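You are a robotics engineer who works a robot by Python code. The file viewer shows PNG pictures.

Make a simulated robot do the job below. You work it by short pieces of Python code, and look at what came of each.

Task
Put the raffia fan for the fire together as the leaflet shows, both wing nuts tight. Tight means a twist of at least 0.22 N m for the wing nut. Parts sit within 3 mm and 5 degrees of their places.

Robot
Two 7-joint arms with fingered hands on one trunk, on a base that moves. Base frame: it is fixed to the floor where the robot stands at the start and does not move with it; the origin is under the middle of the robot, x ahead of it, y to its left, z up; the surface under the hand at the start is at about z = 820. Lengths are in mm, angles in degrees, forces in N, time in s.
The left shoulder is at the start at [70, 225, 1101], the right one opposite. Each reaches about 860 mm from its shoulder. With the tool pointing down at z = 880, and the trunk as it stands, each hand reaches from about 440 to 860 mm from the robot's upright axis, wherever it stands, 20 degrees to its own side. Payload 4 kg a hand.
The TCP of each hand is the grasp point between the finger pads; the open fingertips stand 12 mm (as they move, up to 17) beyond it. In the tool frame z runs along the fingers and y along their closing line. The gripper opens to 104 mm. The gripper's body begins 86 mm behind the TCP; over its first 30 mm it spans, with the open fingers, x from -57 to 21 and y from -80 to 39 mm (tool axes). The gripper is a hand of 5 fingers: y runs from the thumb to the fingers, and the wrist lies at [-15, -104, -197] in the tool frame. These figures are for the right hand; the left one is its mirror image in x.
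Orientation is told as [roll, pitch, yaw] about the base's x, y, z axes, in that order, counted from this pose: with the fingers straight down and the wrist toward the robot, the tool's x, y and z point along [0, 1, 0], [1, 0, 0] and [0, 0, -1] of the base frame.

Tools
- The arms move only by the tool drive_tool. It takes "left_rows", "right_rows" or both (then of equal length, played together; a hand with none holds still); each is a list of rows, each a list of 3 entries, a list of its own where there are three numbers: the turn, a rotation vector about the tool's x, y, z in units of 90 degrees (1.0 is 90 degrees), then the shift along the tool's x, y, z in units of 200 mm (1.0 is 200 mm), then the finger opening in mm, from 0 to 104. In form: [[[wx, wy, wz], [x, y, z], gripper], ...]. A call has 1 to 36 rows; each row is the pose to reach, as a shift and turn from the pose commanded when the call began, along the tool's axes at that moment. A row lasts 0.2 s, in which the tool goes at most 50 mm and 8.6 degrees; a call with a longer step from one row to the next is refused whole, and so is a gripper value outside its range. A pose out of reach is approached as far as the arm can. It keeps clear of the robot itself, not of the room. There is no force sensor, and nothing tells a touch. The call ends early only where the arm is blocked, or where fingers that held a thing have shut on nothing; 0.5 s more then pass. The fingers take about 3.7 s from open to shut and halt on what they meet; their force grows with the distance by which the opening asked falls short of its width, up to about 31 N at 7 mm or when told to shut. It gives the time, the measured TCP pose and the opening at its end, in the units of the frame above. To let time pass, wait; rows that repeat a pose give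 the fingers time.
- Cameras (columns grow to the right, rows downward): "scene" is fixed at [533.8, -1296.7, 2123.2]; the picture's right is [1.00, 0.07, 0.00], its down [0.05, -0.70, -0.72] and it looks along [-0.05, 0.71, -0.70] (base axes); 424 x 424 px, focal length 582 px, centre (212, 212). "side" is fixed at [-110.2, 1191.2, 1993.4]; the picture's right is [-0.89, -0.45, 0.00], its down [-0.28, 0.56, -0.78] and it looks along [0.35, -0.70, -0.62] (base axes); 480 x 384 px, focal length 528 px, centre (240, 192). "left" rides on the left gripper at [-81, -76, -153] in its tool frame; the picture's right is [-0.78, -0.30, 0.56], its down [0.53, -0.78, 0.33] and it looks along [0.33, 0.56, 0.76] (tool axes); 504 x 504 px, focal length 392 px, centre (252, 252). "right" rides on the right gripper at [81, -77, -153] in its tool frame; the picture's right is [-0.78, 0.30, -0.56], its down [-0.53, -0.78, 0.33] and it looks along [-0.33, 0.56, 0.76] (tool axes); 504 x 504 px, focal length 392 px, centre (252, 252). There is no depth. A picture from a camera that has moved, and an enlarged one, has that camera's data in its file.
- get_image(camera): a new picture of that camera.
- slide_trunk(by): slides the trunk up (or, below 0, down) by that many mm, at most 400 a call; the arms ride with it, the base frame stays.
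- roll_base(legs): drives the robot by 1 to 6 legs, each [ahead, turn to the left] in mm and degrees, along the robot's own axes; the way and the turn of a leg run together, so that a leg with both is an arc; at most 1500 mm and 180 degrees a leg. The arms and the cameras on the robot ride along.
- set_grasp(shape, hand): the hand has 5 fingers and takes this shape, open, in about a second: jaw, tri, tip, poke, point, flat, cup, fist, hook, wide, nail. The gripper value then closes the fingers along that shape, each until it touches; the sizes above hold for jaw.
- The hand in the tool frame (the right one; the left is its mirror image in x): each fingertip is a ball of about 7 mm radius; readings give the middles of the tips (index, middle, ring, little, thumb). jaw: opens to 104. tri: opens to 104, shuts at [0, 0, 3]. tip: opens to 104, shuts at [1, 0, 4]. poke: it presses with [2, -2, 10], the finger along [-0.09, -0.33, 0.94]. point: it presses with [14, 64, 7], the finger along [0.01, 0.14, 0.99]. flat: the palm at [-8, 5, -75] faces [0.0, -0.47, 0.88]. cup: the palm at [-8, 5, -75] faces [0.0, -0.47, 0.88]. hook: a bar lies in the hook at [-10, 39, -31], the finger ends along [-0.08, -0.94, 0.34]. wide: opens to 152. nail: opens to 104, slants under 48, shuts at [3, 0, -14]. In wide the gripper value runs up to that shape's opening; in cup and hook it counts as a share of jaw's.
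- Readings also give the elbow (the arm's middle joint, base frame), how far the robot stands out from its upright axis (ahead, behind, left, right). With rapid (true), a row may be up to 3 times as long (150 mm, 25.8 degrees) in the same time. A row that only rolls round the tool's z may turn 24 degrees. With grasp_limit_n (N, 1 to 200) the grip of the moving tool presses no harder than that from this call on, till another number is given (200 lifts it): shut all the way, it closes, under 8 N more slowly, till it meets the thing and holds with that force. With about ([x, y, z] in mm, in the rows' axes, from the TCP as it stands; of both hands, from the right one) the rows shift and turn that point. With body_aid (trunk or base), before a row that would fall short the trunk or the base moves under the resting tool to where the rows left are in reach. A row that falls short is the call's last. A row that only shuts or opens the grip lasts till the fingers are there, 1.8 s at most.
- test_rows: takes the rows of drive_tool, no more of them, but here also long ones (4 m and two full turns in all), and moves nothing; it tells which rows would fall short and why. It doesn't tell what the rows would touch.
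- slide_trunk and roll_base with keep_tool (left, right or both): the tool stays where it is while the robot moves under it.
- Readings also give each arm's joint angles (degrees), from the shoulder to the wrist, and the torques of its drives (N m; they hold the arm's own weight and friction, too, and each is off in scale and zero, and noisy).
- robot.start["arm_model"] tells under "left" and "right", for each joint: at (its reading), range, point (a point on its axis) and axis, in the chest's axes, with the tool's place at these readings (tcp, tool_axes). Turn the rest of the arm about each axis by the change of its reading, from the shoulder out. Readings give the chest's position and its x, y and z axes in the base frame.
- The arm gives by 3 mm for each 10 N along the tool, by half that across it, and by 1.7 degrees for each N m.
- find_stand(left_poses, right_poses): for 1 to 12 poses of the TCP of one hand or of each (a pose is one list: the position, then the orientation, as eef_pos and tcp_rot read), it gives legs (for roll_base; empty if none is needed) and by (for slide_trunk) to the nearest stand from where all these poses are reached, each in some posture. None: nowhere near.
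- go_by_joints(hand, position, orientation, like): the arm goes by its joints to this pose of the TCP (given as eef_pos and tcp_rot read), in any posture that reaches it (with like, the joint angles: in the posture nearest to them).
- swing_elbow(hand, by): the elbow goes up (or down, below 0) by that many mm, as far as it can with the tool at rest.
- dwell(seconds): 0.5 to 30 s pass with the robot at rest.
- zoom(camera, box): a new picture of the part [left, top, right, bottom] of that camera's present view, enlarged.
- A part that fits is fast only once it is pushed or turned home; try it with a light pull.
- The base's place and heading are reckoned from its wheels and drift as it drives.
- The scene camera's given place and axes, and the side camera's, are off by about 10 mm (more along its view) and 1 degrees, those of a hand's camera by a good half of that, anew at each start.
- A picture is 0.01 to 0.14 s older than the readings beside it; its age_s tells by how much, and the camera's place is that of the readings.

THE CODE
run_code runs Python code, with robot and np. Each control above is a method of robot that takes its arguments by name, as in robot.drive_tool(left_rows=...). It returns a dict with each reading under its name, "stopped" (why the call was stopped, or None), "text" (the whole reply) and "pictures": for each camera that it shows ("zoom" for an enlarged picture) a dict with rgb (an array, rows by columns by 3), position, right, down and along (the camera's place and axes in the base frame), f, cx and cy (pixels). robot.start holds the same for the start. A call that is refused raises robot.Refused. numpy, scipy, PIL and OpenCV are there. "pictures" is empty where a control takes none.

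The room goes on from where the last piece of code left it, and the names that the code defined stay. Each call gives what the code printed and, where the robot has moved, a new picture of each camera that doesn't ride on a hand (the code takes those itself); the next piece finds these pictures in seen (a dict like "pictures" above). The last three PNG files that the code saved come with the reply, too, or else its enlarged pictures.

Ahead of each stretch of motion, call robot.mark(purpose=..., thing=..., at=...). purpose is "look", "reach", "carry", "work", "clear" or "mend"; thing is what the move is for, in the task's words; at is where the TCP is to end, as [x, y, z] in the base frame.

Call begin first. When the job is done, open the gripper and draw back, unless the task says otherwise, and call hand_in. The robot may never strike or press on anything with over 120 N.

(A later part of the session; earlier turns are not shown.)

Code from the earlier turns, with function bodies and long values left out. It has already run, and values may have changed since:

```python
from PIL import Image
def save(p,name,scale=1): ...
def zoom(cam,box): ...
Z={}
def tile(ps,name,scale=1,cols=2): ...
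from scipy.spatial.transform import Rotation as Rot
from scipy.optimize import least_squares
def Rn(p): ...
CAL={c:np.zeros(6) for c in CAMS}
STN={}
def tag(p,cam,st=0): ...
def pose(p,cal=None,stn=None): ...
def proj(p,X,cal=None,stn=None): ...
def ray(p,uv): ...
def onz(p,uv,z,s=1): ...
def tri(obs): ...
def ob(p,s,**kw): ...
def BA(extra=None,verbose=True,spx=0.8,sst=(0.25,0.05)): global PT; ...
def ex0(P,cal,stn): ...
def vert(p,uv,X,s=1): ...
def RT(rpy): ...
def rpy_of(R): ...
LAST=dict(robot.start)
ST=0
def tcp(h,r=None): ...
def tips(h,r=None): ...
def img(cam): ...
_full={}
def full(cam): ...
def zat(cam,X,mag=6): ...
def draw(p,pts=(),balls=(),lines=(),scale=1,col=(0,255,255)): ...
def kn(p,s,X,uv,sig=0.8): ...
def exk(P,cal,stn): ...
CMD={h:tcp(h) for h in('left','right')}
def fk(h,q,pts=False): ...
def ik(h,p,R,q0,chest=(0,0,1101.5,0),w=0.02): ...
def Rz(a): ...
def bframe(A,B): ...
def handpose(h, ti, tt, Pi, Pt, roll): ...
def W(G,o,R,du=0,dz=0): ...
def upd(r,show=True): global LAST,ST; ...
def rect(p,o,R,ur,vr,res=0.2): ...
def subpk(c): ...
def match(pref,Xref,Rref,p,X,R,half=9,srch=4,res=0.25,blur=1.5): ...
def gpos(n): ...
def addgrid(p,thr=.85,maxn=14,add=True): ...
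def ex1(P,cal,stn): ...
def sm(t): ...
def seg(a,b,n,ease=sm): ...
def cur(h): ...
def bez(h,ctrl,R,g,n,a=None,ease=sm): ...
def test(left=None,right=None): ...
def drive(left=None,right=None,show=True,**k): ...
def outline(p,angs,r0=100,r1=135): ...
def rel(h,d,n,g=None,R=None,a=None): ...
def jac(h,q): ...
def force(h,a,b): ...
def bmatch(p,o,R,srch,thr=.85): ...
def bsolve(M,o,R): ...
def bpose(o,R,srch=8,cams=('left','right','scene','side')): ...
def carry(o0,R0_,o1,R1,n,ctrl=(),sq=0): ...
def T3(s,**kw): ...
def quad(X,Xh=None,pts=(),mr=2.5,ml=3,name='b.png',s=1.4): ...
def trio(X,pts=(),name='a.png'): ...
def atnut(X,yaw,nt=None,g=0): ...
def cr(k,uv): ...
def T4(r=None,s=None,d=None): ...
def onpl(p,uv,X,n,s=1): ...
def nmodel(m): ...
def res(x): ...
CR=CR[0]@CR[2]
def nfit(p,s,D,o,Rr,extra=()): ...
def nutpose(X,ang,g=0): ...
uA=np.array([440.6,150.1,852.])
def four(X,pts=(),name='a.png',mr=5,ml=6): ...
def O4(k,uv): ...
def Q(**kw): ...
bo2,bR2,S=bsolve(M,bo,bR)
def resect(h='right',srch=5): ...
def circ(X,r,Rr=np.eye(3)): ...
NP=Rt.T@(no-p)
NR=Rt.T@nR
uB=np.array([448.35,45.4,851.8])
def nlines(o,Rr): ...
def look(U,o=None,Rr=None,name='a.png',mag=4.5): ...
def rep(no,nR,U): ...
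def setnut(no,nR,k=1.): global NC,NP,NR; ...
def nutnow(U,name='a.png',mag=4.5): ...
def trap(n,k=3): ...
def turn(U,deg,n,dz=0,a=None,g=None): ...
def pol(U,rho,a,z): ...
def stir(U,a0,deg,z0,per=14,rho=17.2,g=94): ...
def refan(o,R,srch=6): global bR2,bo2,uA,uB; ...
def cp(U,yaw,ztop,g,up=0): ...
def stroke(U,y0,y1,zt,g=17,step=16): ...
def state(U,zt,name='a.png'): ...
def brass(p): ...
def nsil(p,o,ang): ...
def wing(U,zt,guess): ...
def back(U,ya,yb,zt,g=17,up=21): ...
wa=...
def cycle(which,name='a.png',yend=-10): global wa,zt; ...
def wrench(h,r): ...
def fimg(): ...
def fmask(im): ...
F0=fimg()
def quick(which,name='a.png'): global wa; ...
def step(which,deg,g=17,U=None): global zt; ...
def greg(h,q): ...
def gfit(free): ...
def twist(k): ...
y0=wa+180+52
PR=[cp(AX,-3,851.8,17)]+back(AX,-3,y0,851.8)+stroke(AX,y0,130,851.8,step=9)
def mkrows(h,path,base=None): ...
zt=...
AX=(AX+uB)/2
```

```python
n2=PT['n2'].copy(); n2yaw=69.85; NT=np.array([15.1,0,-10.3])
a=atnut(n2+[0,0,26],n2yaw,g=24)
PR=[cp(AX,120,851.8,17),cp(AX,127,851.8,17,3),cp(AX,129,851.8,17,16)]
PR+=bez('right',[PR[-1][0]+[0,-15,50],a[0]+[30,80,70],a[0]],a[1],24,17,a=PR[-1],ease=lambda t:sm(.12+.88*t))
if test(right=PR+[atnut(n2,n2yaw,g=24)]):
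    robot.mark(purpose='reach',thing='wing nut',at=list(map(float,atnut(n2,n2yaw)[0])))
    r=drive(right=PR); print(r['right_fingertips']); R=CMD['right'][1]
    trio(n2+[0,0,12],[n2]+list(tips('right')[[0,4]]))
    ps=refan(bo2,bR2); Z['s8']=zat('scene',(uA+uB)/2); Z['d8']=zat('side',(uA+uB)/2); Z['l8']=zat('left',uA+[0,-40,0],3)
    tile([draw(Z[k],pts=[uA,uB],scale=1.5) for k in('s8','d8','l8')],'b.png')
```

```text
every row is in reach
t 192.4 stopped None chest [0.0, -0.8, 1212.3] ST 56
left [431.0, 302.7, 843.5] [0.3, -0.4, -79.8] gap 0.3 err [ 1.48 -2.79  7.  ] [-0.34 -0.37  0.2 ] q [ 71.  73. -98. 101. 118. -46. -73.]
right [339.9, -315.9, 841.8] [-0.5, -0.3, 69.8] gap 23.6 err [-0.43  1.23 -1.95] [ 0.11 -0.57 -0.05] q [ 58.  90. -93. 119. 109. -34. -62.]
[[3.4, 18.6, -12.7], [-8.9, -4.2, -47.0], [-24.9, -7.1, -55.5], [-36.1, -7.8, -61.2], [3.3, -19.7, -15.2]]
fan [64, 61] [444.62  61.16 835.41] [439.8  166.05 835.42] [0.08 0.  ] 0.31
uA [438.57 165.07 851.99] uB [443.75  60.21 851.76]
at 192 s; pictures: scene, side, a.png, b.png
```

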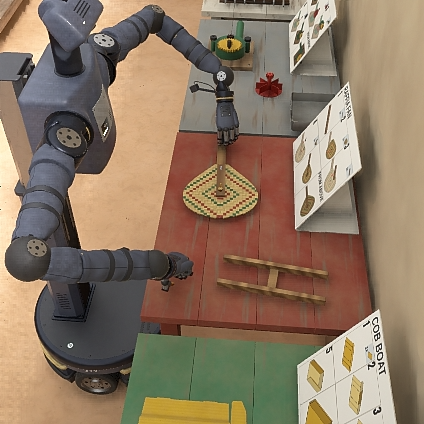

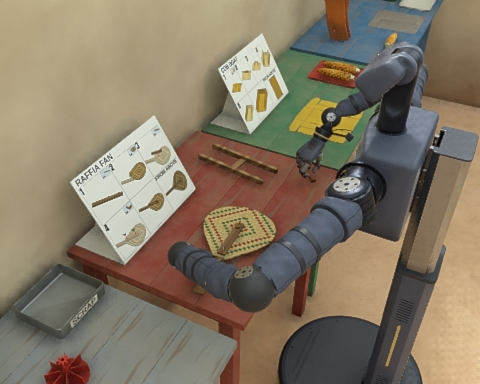

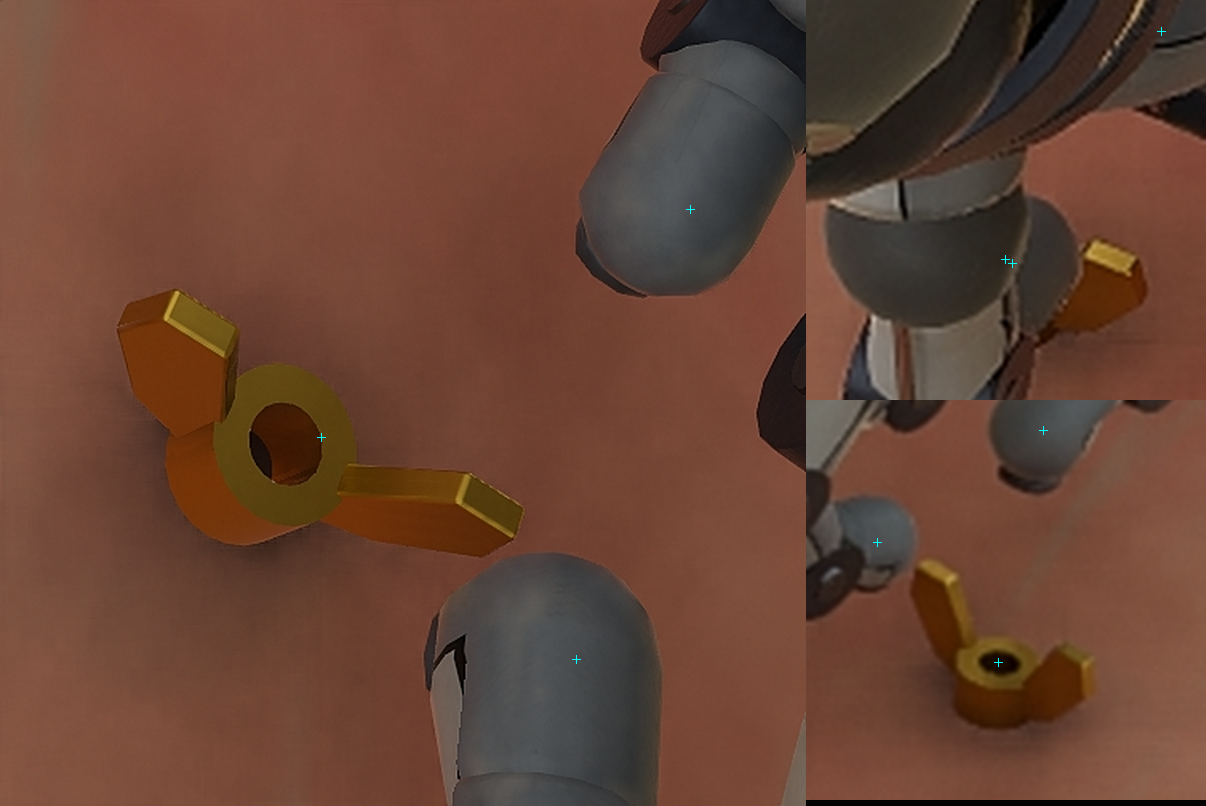

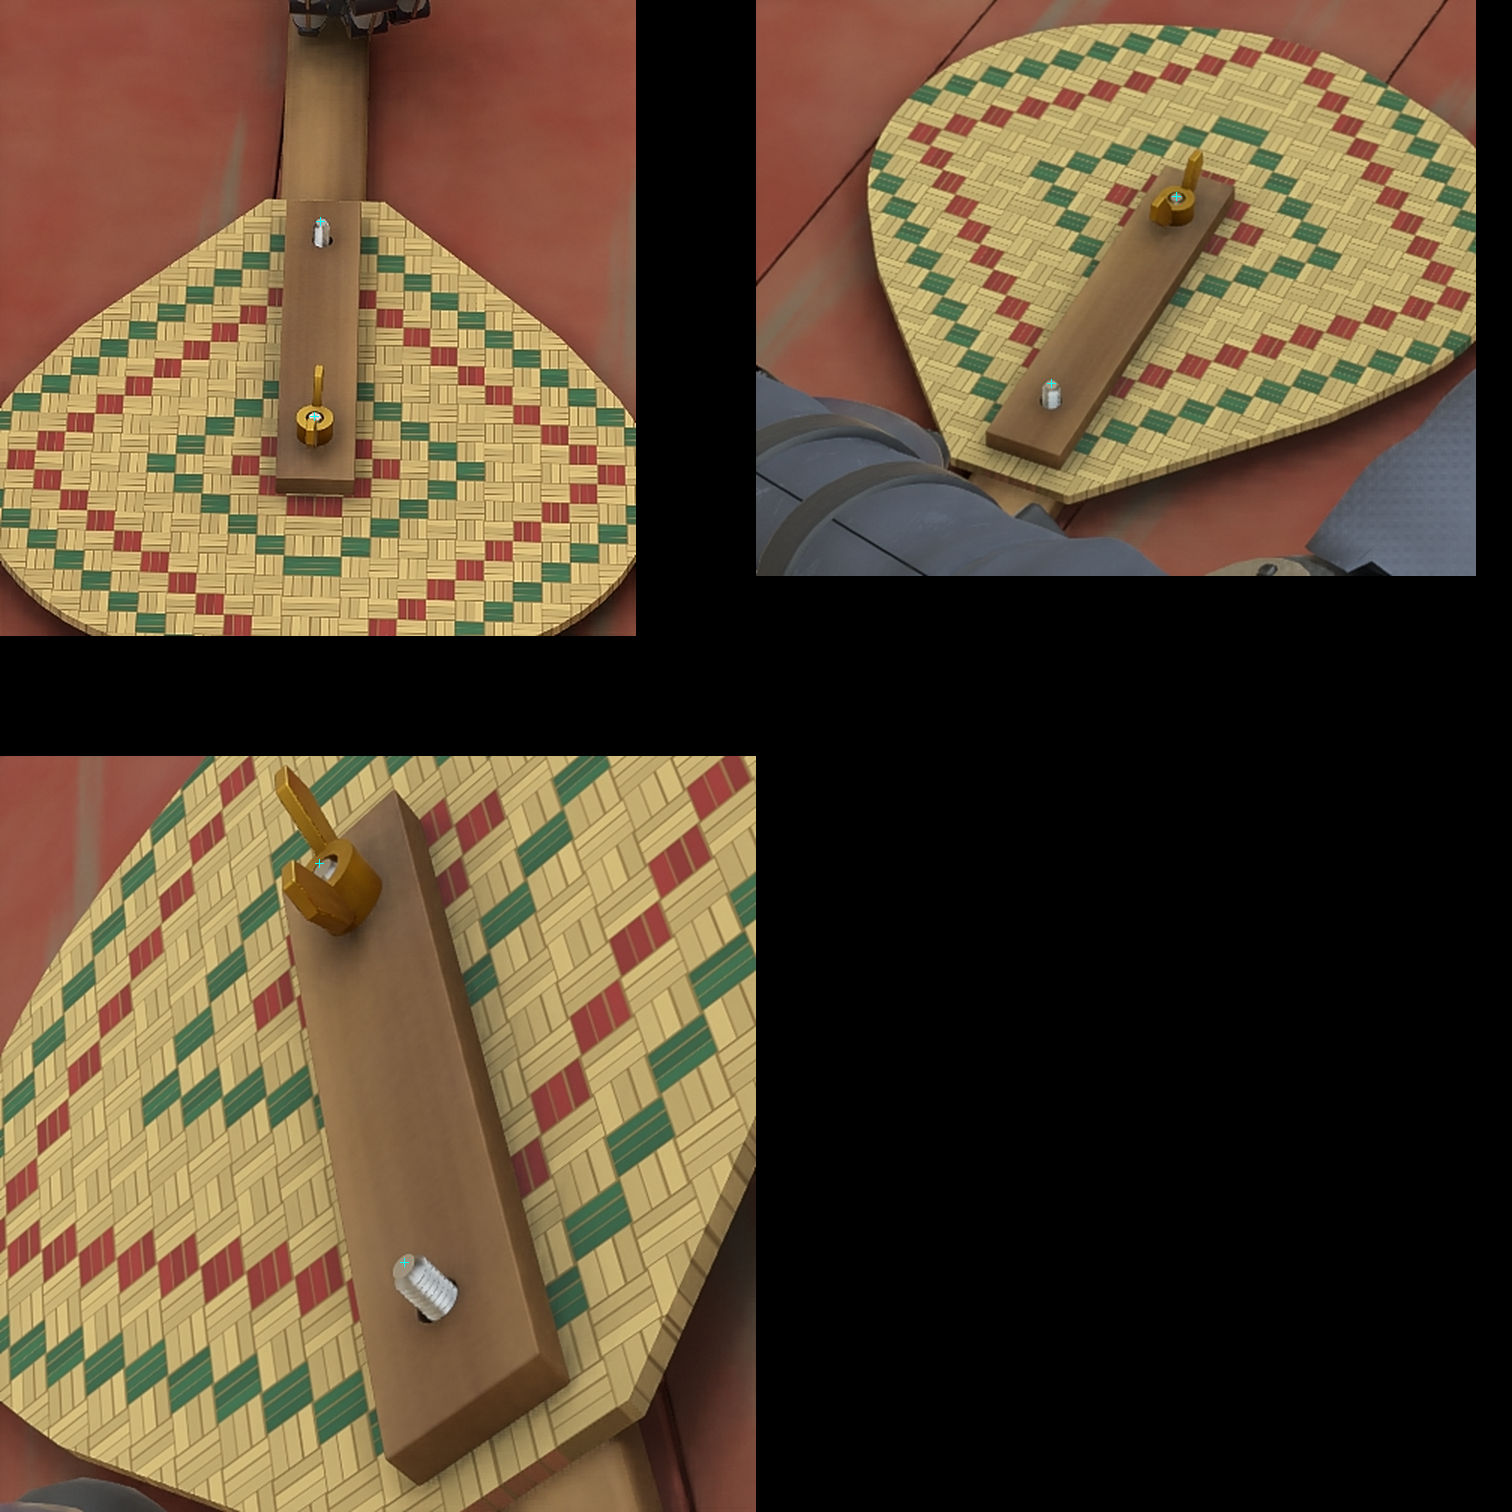

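```python
bi=T4(r=(668,208),d=(870,543))[0]; bt=T4(r=(548,665),d=(1038,432))[0]; nc=T4(r=(286,444),d=(999,664)); print(nc,onz(Z['r'],(286,444),828,1.6))
mid=((bi+bt)/2-nc[0])@R; print(mid,(bi-bt)@R)
no,nR=nfit(Z['r'],1.6,dict(c=(286,444),oT=(168,320),oF=(177,291),iT=(225,355),iF=(238,329),iT2=(461,502),iF2=(470,475),oT2=(516,537),oF2=(523,508),mT=(117,327),lT=(134,396),root=(178,437)),n2,Rz(160))
p,Rt=tcp('right'); print(no,Rt.T@(no-p),Rt.T@(full('right')['position']-p))
d=R@(np.array([-11.8,1.5,-3.4])-mid); print(d)
tgt=CMD['right'][0]+d*[.7,.7,0]; tgt[2]=818.3
robot.mark(purpose='reach',thing='wing nut',at=list(map(float,tgt)))
r=drive(right=seg(cur('right'),(tgt,R,24),6),grasp_limit_n=9)
trio(n2,[n2])
```

```text
(array([ 325.19, -312.46,  826.71]), [1.3385075691554966, 1.3385075691554773]) [ 322.93 -312.91  828.  ]
[-11.65   1.26 -27.73] [ 0.25 38.85  1.74]
fit 1.8532704722170479 [0.32 0.17 0.53 0.41 0.38 0.26]
[ 323.13 -312.83  827.75] [16.92 -2.99 13.89] [  82.1   -78.6  -151.84]
[  0.23   0.17 -24.33]
t 194.0 stopped None chest [0.1, -0.9, 1212.3] ST 57
left [431.0, 302.7, 843.5] [0.3, -0.4, -79.8] gap 0.3 err [ 1.48 -2.79  7.  ] [-0.34 -0.37  0.2 ] q [ 71.  73. -98. 101. 118. -46. -73.]
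right [339.8, -316.9, 817.2] [-0.4, -0.3, 70.0] gap 23.6 err [-0.69  0.11 -1.1 ] [ 0.14 -0.48  0.15] q [ 56.  87. -94. 116. 110. -31. -65.]
at 194 s; pictures: scene, side, a.png
```

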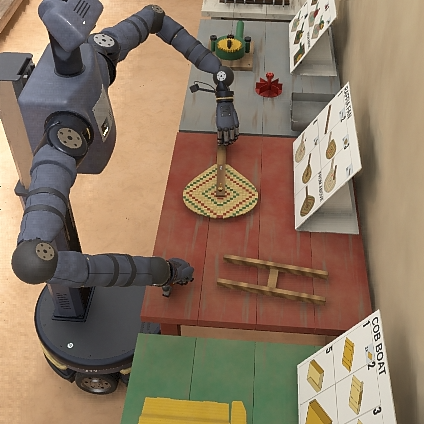

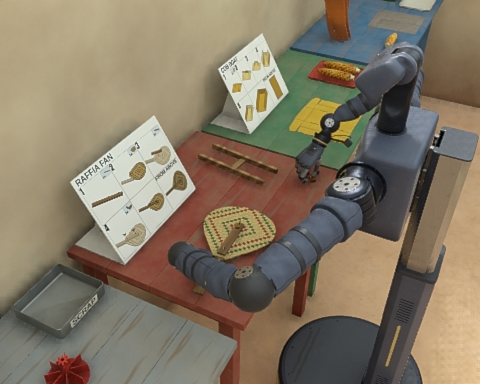

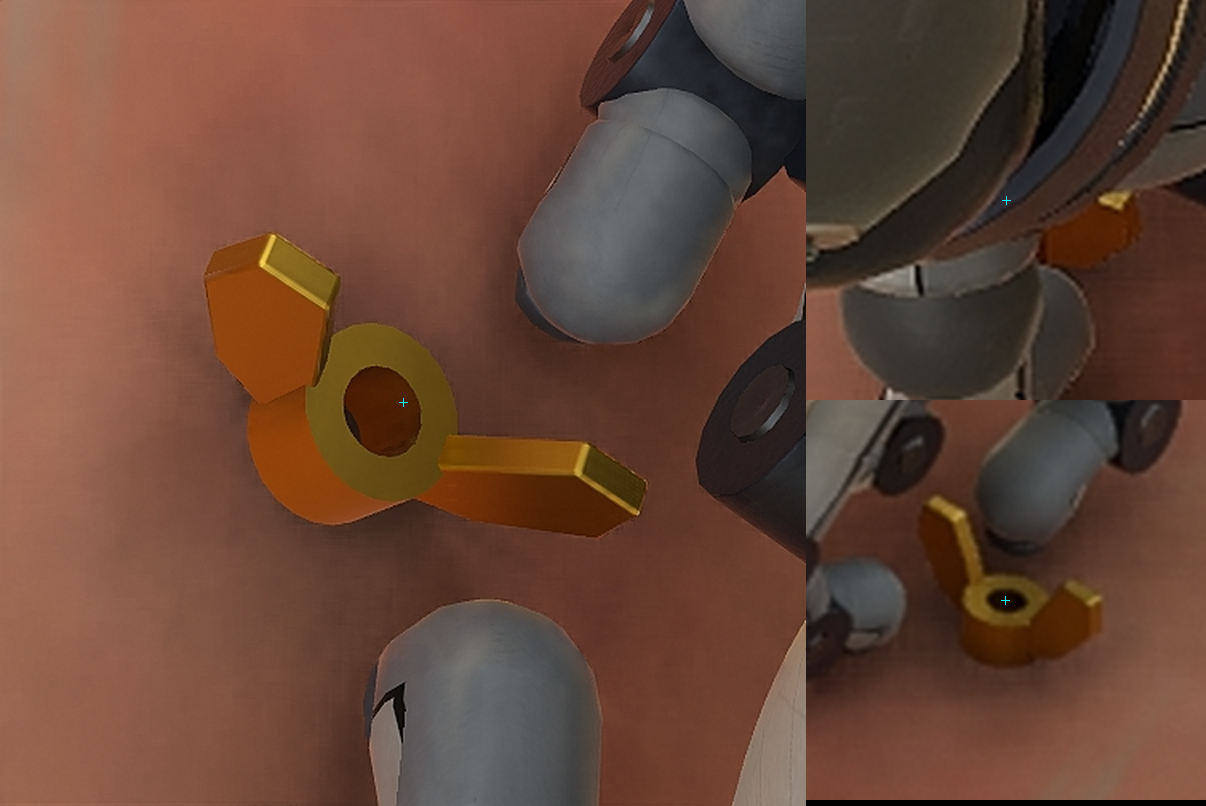

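```python
p=CMD['right'][0]
r=drive(right=[(p,R,0)]*2,grasp_limit_n=9); print(r['right_fingertips'])
robot.mark(purpose='carry',thing='wing nut',at=[float(uA[0]),float(uA[1])+15,852.])
r=drive(right=rel('right',[4,8,36],6)); print(r['right_fingertips'])
X=tcp('right')[0]+R@(NT+[0,-3,0]); trio(X)
Z['nh']=zat('right',X+[0,0,3],5); save(Z['nh'],'b.png',2.5)
```

```text
t 195.7 stopped None chest [0.0, -0.8, 1212.3] ST 58
left [431.0, 302.7, 843.5] [0.3, -0.4, -79.8] gap 0.3 err [ 1.48 -2.79  7.  ] [-0.34 -0.37  0.2 ] q [ 71.  73. -98. 101. 118. -46. -73.]
right [339.9, -317.1, 817.4] [-0.4, -0.2, 70.0] gap 0.0 err [-0.59 -0.09 -0.9 ] [ 0.05 -0.44  0.15] q [ 56.  87. -94. 116. 110. -31. -65.]
[[5.8, 2.8, -14.2], [-9.3, -4.0, -49.7], [-25.0, -7.2, -58.0], [-36.0, -7.9, -65.5], [3.4, -9.7, -16.2]]
t 197.2 stopped None chest [0.2, -0.8, 1212.3] ST 59
left [432.3, 304.1, 842.1] [0.3, -0.3, -79.8] gap 0.3 err [ 2.78 -1.39  5.6 ] [-0.24 -0.35  0.2 ] q [ 71.  73. -98. 101. 118. -46. -73.]
right [343.7, -309.2, 852.9] [-0.5, -0.2, 69.8] gap 0.0 err [-0.79 -0.19 -1.4 ] [ 0.02 -0.54 -0.05] q [ 58.  90. -91. 121. 107. -35. -59.]
[[5.1, 3.4, -13.3], [-9.5, -2.2, -59.0], [-25.2, -3.6, -65.1], [-37.3, -6.0, -70.9], [3.2, -9.7, -14.8]]
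at 197 s; pictures: scene, side, a.png, b.png
```

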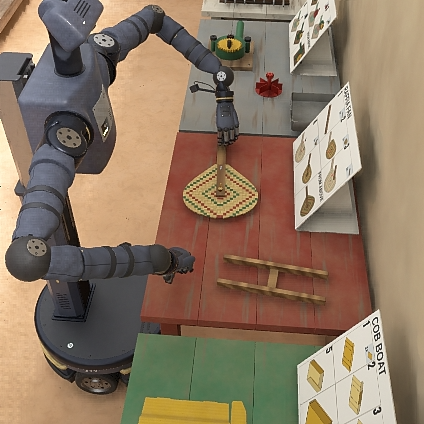

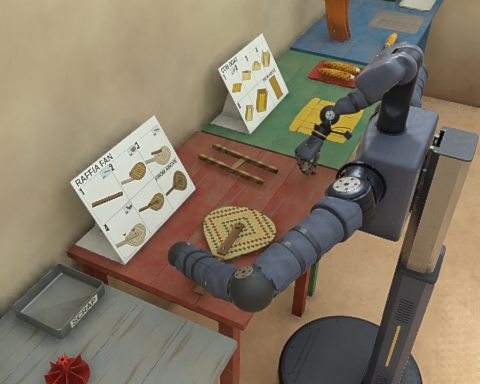

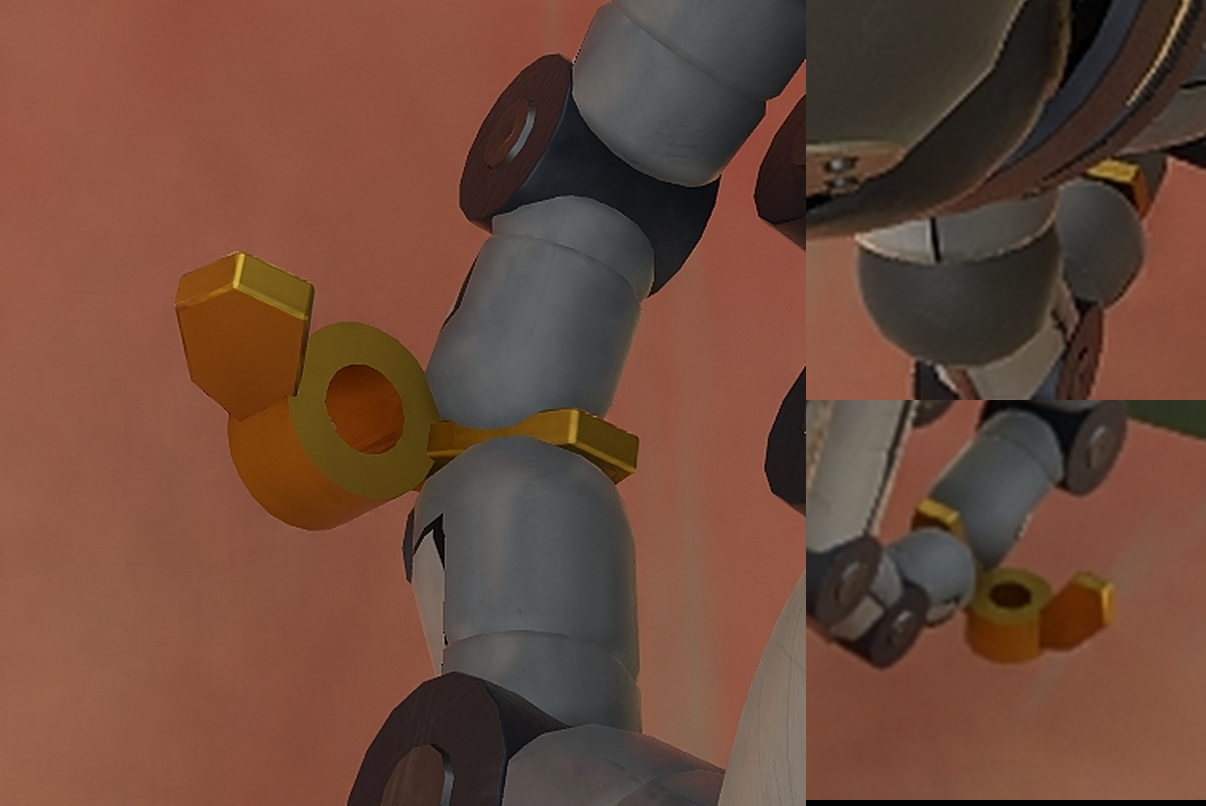

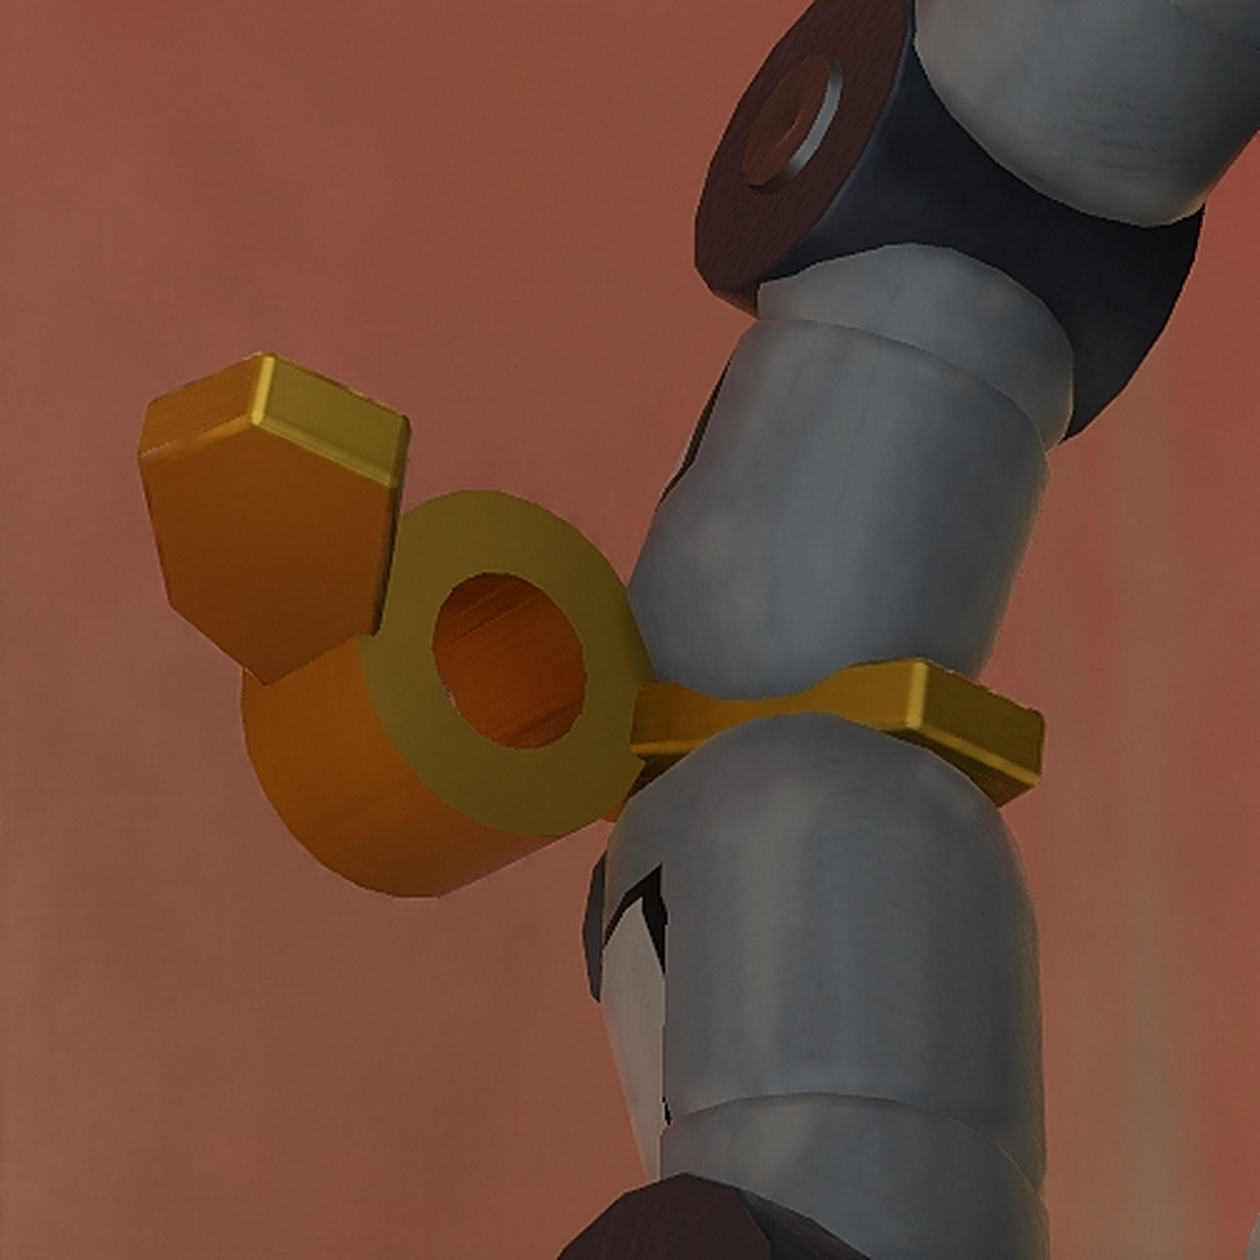

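```python
no,nR=nfit(Z['nh'],2.5,dict(c=(509,660),oT=(257,420),oF=(266,356),iT=(391,482),iF=(409,421),iT2=(914,722),iF2=(920,661),oT2=(1036,782),oF2=(1043,716),mT=(139,460),lT=(171,605),root=(264,684)),X,Rz(160))
NC_old=NC; setnut(no,nR,0.); print(NP,np.degrees(NR[:2,2]))
NP=np.array([14.9,-4.8,-13.2])+CR@(NC[0]-NC_old[0]); print(NP)
for a0 in(250,280,300):
    X=uA+[0,0,12]; P=seg(cur('right'),nutpose(X,a0),5,ease=lambda t:t)+[nutpose(X-[0,0,8],y) for y in range(a0-15,80,-15)]
    print(a0,len(P),rpy_of(P[4][1]),rpy_of(P[-1][1])); test(right=P)
for lo in(-10,5,20):
    P=seg(cur('right'),cp(uA,120,854,17),4,ease=lambda t:t)+[cp(uA,y,854,17) for y in np.linspace(100,lo,6)]+[cp(uA,y,854,17,21) for y in np.linspace(lo+20,lo+204,10)]+[cp(uA,y,854,17) for y in np.linspace(lo+204,lo,11)]
    print('lo',lo); test(right=P)
```

```text
fit 1.7785630367941394 [0.26 0.13 0.37 0.3  0.26 0.19]
[17.32 -4.56 -9.78] [0.87 4.48]
[ 15.03  -4.77 -11.34]
250 16 [  0.87  -4.48 152.63] [  0.87  -4.48 -12.37]
right hand would fall short: row 5 (row 5: the arm would meet the robot's body; short by 6.0 mm and 1.0 degrees; another posture of the arm reaches the last pose; with body_aid the robot looks for a place from which the rows are in reach)
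280 18 [   0.87   -4.48 -177.37] [  0.87  -4.48 -12.37]
right hand would fall short: row 5, 6, 7 (row 5: the arm is stretched; short by 43.0 mm and 10.0 degrees; another posture of the arm reaches the last pose; with body_aid the robot looks for a place from which the rows are in reach)
300 19 [   0.87   -4.48 -157.37] [ 0.87 -4.48 -7.37]
right hand would fall short: row 5, 6, 7, 8, 9 (row 5: the arm would meet the robot's body; short by 58.0 mm and 15.0 degrees; another posture of the arm reaches the last pose; with body_aid the robot looks for a place from which the rows are in reach)
lo -10
right hand would fall short: row 19, 20, 21, 22, 23 (row 19: the arm would meet the robot's body; short by 1.0 mm and 10.0 degrees; another posture of the arm reaches the last pose; with body_aid the robot looks for a place from which the rows are in reach)
lo 5
right hand would fall short: row 18, 19, 20, 21, 22, 23, 24 (row 18: the arm would meet the robot's body; short by 1.0 mm and 5.0 degrees; another posture of the arm reaches the last pose; with body_aid the robot looks for a place from which the rows are in reach)
lo 20
right hand would fall short: row 18, 19, 20, 21, 22, 23, 24 (row 18: the arm would meet the robot's body; short by 1.0 mm and 20.0 degrees; another posture of the arm reaches the last pose; with body_aid the robot looks for a place from which the rows are in reach)
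at 197 s; pictures: scene, side
```

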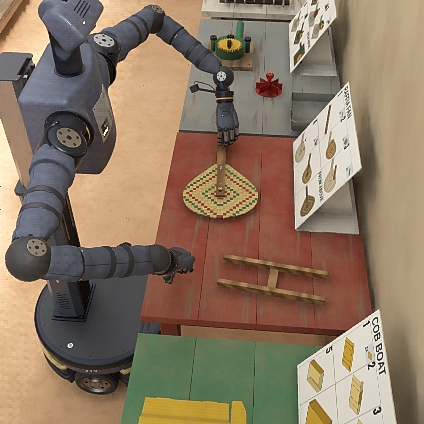

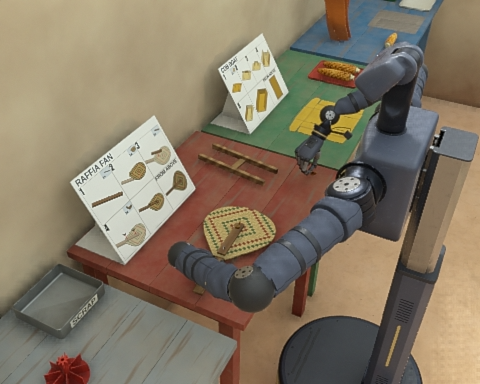

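```python
robot.mark(purpose='carry',thing='wing nut',at=[float(uA[0]),float(uA[1])+15,852.])
b0=dict(LAST)
r=upd(robot.roll_base(legs=[[0,14]],keep_tool='left')); print(r['text'])
c0=np.array(b0['robot x, y, heading']); c1=np.array(r['robot x, y, heading']); Rb=Rz(c1[2]-c0[2])
CMD['right']=(Rb@(CMD['right'][0]-[c0[0],c0[1],0])+[c1[0],c1[1],0],Rb@CMD['right'][1]); print(tcp('right')[0]-CMD['right'][0],rpy_of(CMD['right'][1]))
ps=refan(bo2,bR2,8)
a=zat('side',tcp('right')[0]+[0,0,10]); b=zat('left',uA+[0,-30,0],2.5)
tile([draw(a,balls=[(t,7) for t in tips('right')[[0,4]]],pts=[tcp('right')[0]+tcp('right')[1]@NP],scale=1.5),draw(b,pts=[uA,uB],scale=1.5),draw(full('left'),scale=1.5),draw(full('right'),scale=1.5)],'a.png')
```

```text
t 200.4 stopped None chest [-0.2, 0.5, 1213.8] ST 60
left [430.7, 305.2, 841.9] [0.2, -0.1, -79.9] gap 0.3 err [ 1.18 -0.29  5.4 ] [-0.06 -0.21  0.1 ] q [ 73.  52. -97.  90. 117. -52. -72.]
right [407.7, -216.2, 854.5] [0.0, -0.2, 83.7] gap 0.0 err [63.21 92.81  0.2 ] [ 0.2  -0.05 13.85] q [ 57.  89. -90. 120. 107. -36. -59.]
t: 200.4
left_eef_pos: [430.7, 305.2, 841.9]
left_tcp_rot: [0.2, -0.1, -79.9]
left_finger_gap: 0.3
left_shape: jaw
left_fingertips: [[-6.6, 1.3, 3.9], [11.9, 2.1, 3.8], [27.8, 4.6, -0.1], [42.7, 6.0, -12.0], [2.3, -6.8, 0.2]]
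left_joint angles: [73.3, 51.5, -96.7, 89.7, 116.7, -52.4, -72.0]
left_joint torques: [12.3, 0.36, 4.65, 0.51, 0.21, 0.66, -0.04]
left_elbow: [158.7, 526.6, 1147.0]
right_eef_pos: [407.7, -216.2, 854.5]
right_tcp_rot: [0.0, -0.2, 83.7]
right_finger_gap: 0.0
right_shape: nail
right_fingertips: [[5.1, 3.4, -13.3], [-9.5, -2.2, -59.0], [-25.2, -3.6, -65.1], [-37.3, -6.0, -70.9], [4.9, -10.6, -15.0]]
right_joint angles: [57.4, 89.4, -90.3, 120.4, 107.3, -35.6, -58.6]
right_joint torques: [5.22, 5.92, 5.02, 2.13, 0.47, 0.51, -0.04]
right_elbow: [220.5, -516.3, 1198.3]
trunk travel left (down, up): [-708.0, 232.0]
robot x, y, heading: [-0.4, 0.1, 14.2]
stands out: [567.0, 270.0, 541.0, 621.0]
chest position: [-0.2, 0.5, 1213.8]
chest axes: [[0.9702, 0.2423, 0.0007], [-0.2423, 0.9702, 0.0001], [-0.0007, -0.0002, 1.0]]
[ 0.14 -3.77  0.2 ] [ 0.    0.   83.95]
fan [64, 61] [444.7   61.1  835.41] [439.94 165.99 835.41] [0.09 0.  ] 0.31
uA [438.71 165.01 851.98] uB [443.83  60.14 851.76]
at 200 s; pictures: scene, side, a.png
```

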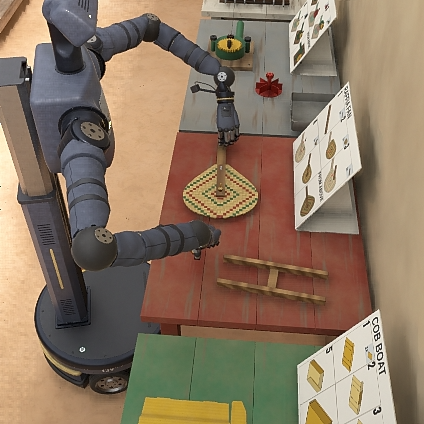

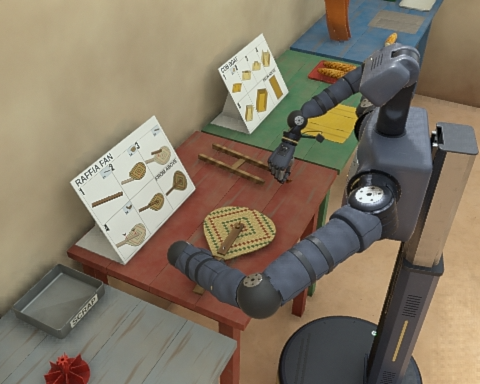

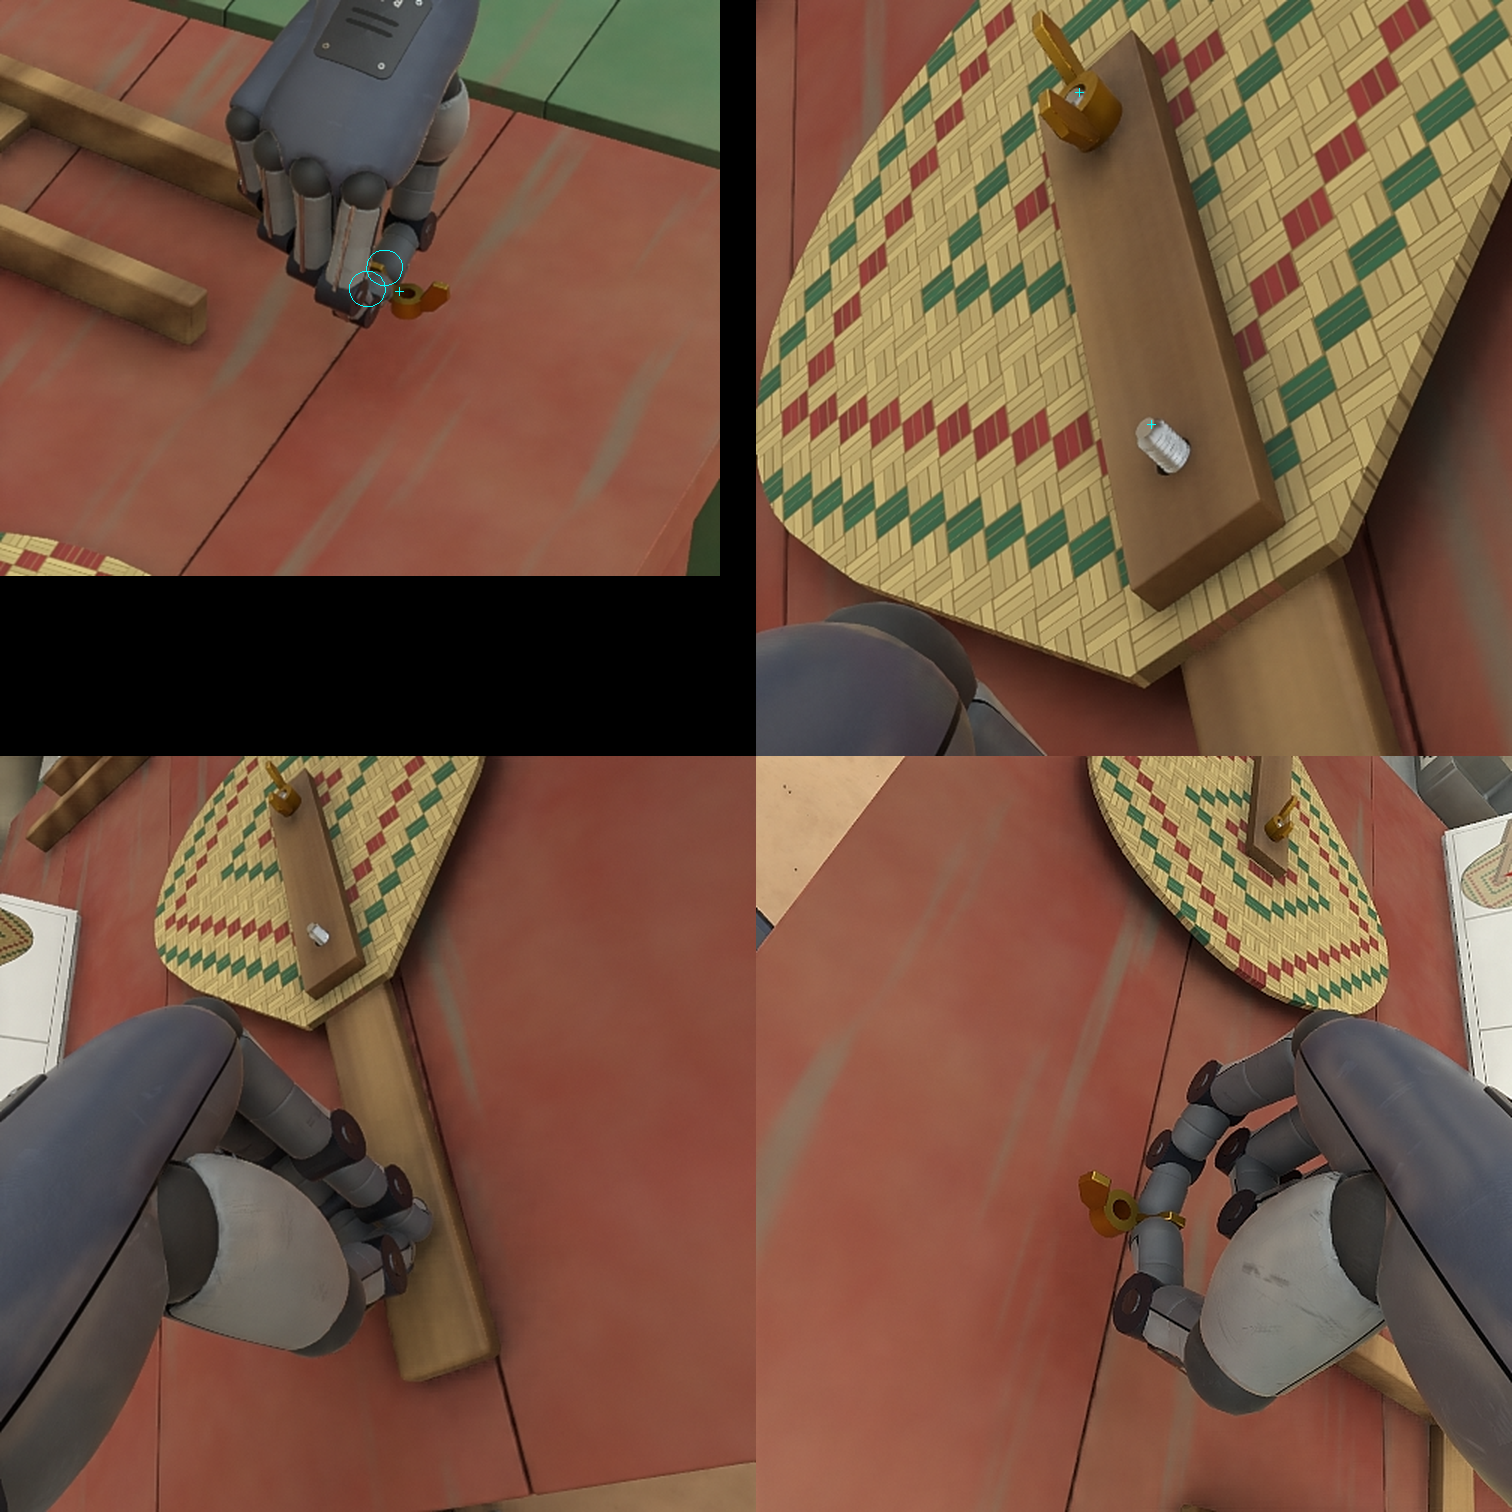

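```python
CMD['right']=(np.array([408.5,-216.3,854.3]),RT([0,0,83.87])); NP=np.array([15.5,-4.8,-11.])
for lo in(-5,4,15):
    P=seg(cur('right'),cp(uA,120,854,17),4,ease=lambda t:t)+[cp(uA,y,854,17) for y in np.linspace(100,lo,6)]+[cp(uA,y,854,17,21) for y in np.linspace(lo+20,lo+204,10)]+[cp(uA,y,854,17) for y in np.linspace(lo+204,lo,11)]
    print('lo',lo); test(right=P)
ang=262.; NX=uA+[0,0,11.5]; a=nutpose(NX,ang); p0=CMD['right'][0]
PR=bez('right',[p0+[5,60,40],a[0]+[0,-15,55],a[0]],a[1],0,19)
print([ (round(p[1]),round((p+R_@NP)[2]-8)) for p,R_,g in PR])
if test(right=PR[1::2]+[PR[-1]]+[nutpose(NX-[0,0,7],y) for y in np.arange(ang-15,ang-170,-15)]):
    robot.mark(purpose='carry',thing='wing nut',at=list(map(float,a[0])))
    r=drive(right=PR); print(r['right_fingertips'])
    no,nR=nutnow(uA)
```

```text
lo -5
every row is in reach
lo 4
every row is in reach
lo 15
every row is in reach
[(-215, 858), (-210, 861), (-201, 865), (-186, 870), (-165, 875), (-137, 881), (-103, 886), (-64, 889), (-22, 892), (21, 892), (61, 891), (97, 888), (127, 884), (149, 878), (165, 872), (174, 866), (179, 860), (181, 857), (181, 855)]
every row is in reach
t 204.5 stopped None chest [0.3, 0.9, 1214.2] ST 61
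left [431.1, 304.9, 842.3] [0.3, -0.2, -79.9] gap 0.3 err [ 1.58 -0.59  5.8 ] [-0.14 -0.33  0.1 ] q [ 73.  52. -97.  90. 117. -52. -72.]
right [438.4, 181.0, 851.8] [0.9, -4.7, 164.4] gap 0.0 err [ 1.09 -0.29 -0.86] [ 0.03  0.22 -0.22] q [  70.   -1.  -86.   50.  112.  -89. -102.]
[[5.1, 3.4, -13.3], [-9.5, -2.2, -59.0], [-25.2, -3.6, -65.1], [-37.3, -6.0, -70.9], [4.9, -10.6, -15.0]]
resect 16 [-1.42  1.31 -2.68 -0.26  0.12  0.43] world shift [ 2.52 -2.05  0.6 ] 0.73
top [441.2  162.26 862.56] bottom-screw [ 2.5  -2.82  2.58] tilt [-0.06  0.53] ang 261.19430282157356
meas [ 17.47  -6.83 -11.09] [0.4  4.89]
cmd [ 17.47  -8.   -10.3 ] [0.37 4.67]
at 205 s; pictures: scene, side, a.png
```

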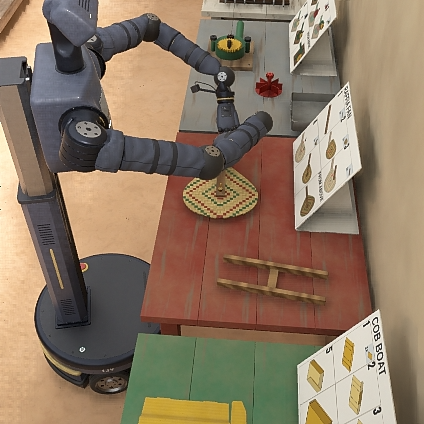

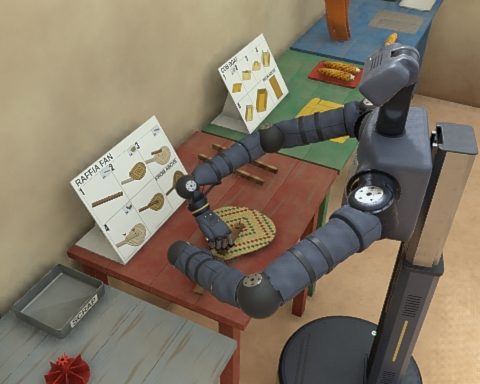

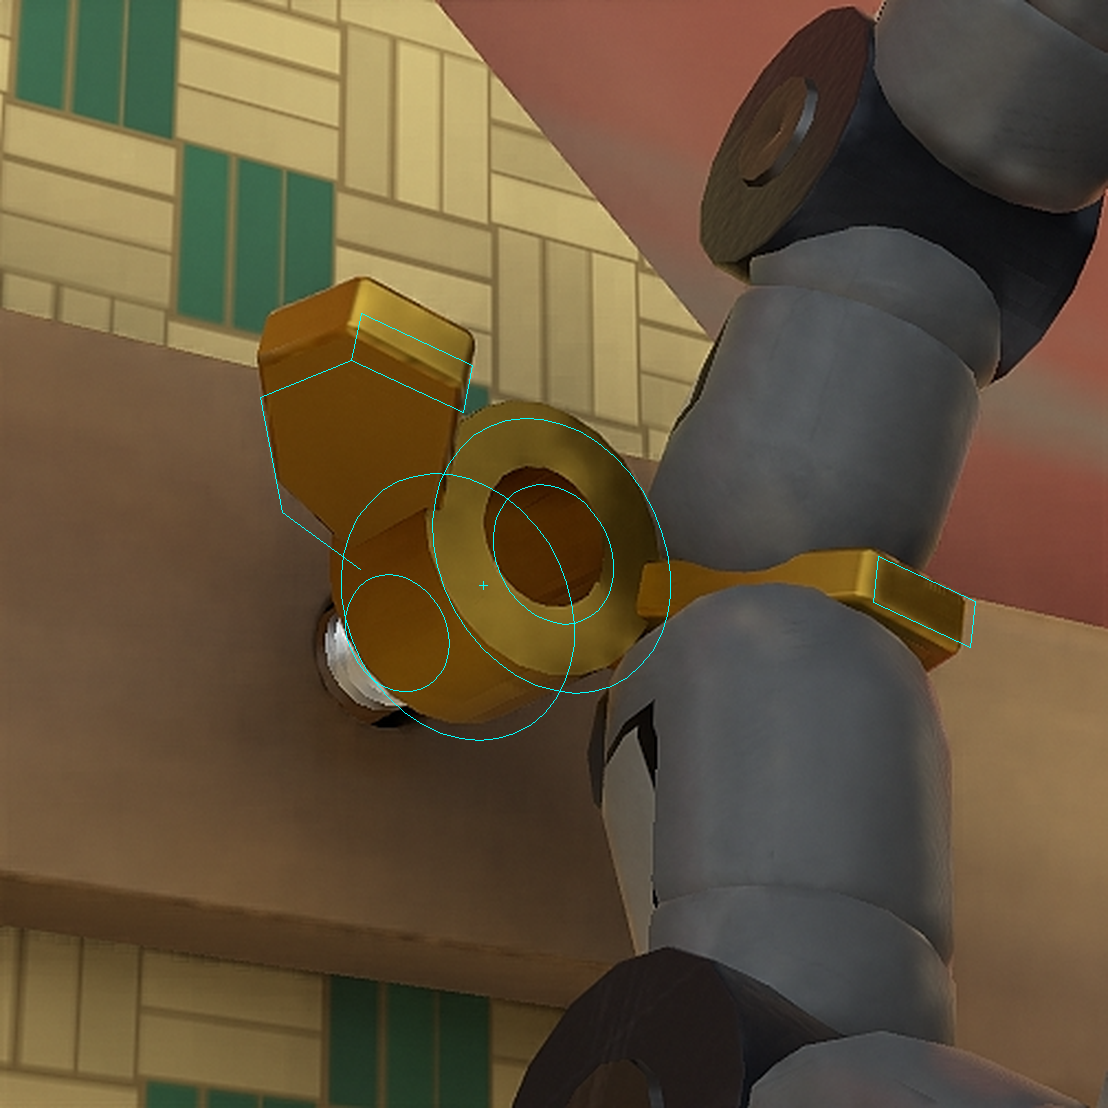

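```python
f=full('right'); g=bmatch(f,bo2,bR2,2.5,.85); X=bo2+np.array([a for a,b in g])@bR2.T; U=np.array([b for a,b in g])
S=least_squares(lambda d:np.concatenate([((proj(f,X,CAL,{('right',f['st']):d})-U)/.3).ravel(),d[:3]/5,(f['Rn']@d[3:])/[.1,.1,2]]),np.zeros(6)); print(len(g),f['Rn']@S.x[:3],f['Rn']@S.x[3:])
print([ (k[1],(np.array([.557,-.333,-.761])@v[3:]).round(2)) for k,v in STN.items() if k[0]=='right' and k[1] in(24,25,26,27,33,44,45)])
dh=(f['Rn']@S.x[3:])[2]+.08; ODO=Rz(dh); print(dh)
def tag(p,cam,st=0):
    p['cam']=cam; p['st']=st; p['Rn']=Rn(p)
    if cam in('left','right'): p['Rn']=ODO@p['Rn']; p['position']=ODO@np.array(p['position'],float)
    return p
def tcp(h,r=None):
    r=r or LAST; return ODO@np.array(r[h+'_eef_pos'],float),ODO@RT(r[h+'_tcp_rot'])
for h in CMD: CMD[h]=(ODO@CMD[h][0],ODO@CMD[h][1])
_full.clear(); tag(Z['k'],'right',ST); resect()
no,nR=nfit(Z['k'],2.2,dict(c=(544,536),oT=(348,325),oF=(362,279),iT=(459,381),iF=(474,334),iT2=(863,596),iF2=(870,551),oT2=(961,649),oF2=(965,601),mT=(258,362),lT=(277,478),root=(352,544)),no,nR)
rep(no,nR,uA)
Image.fromarray(draw(Z['k'],pts=[uA],lines=nlines(no,nR)+[circ(uA-[0,0,8.3],3)],scale=2.2)).save('a.png'); four(uA+[0,0,5],[uA,no],name='b.png')
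```

```text
16 [ 2.46 -2.39  0.64] [-0.    0.01 -0.54]
[(24, np.float64(-0.14)), (25, np.float64(-0.09)), (26, np.float64(-0.07)), (27, np.float64(-0.08)), (33, np.float64(-0.11)), (44, np.float64(-0.09)), (45, np.float64(0.02))]
-0.45734550008589586
resect 16 [ 1.59  1.82 -0.64 -0.04  0.06  0.05] world shift [1.86 1.55 0.63] 0.36
fit 1.4138740687138522 [0.19 0.27 0.39 0.29 0.34 0.22]
top [440.6  161.43 863.14] bottom-screw [ 1.84 -3.73  3.16] tilt [0.34 1.11] ang 258.48521027776997
meas [ 15.41  -4.24 -11.48] [-0.26  4.68]
cmd [ 15.4   -5.41 -10.7 ] [-0.3   4.45]
at 205 s; pictures: a.png, b.png
```

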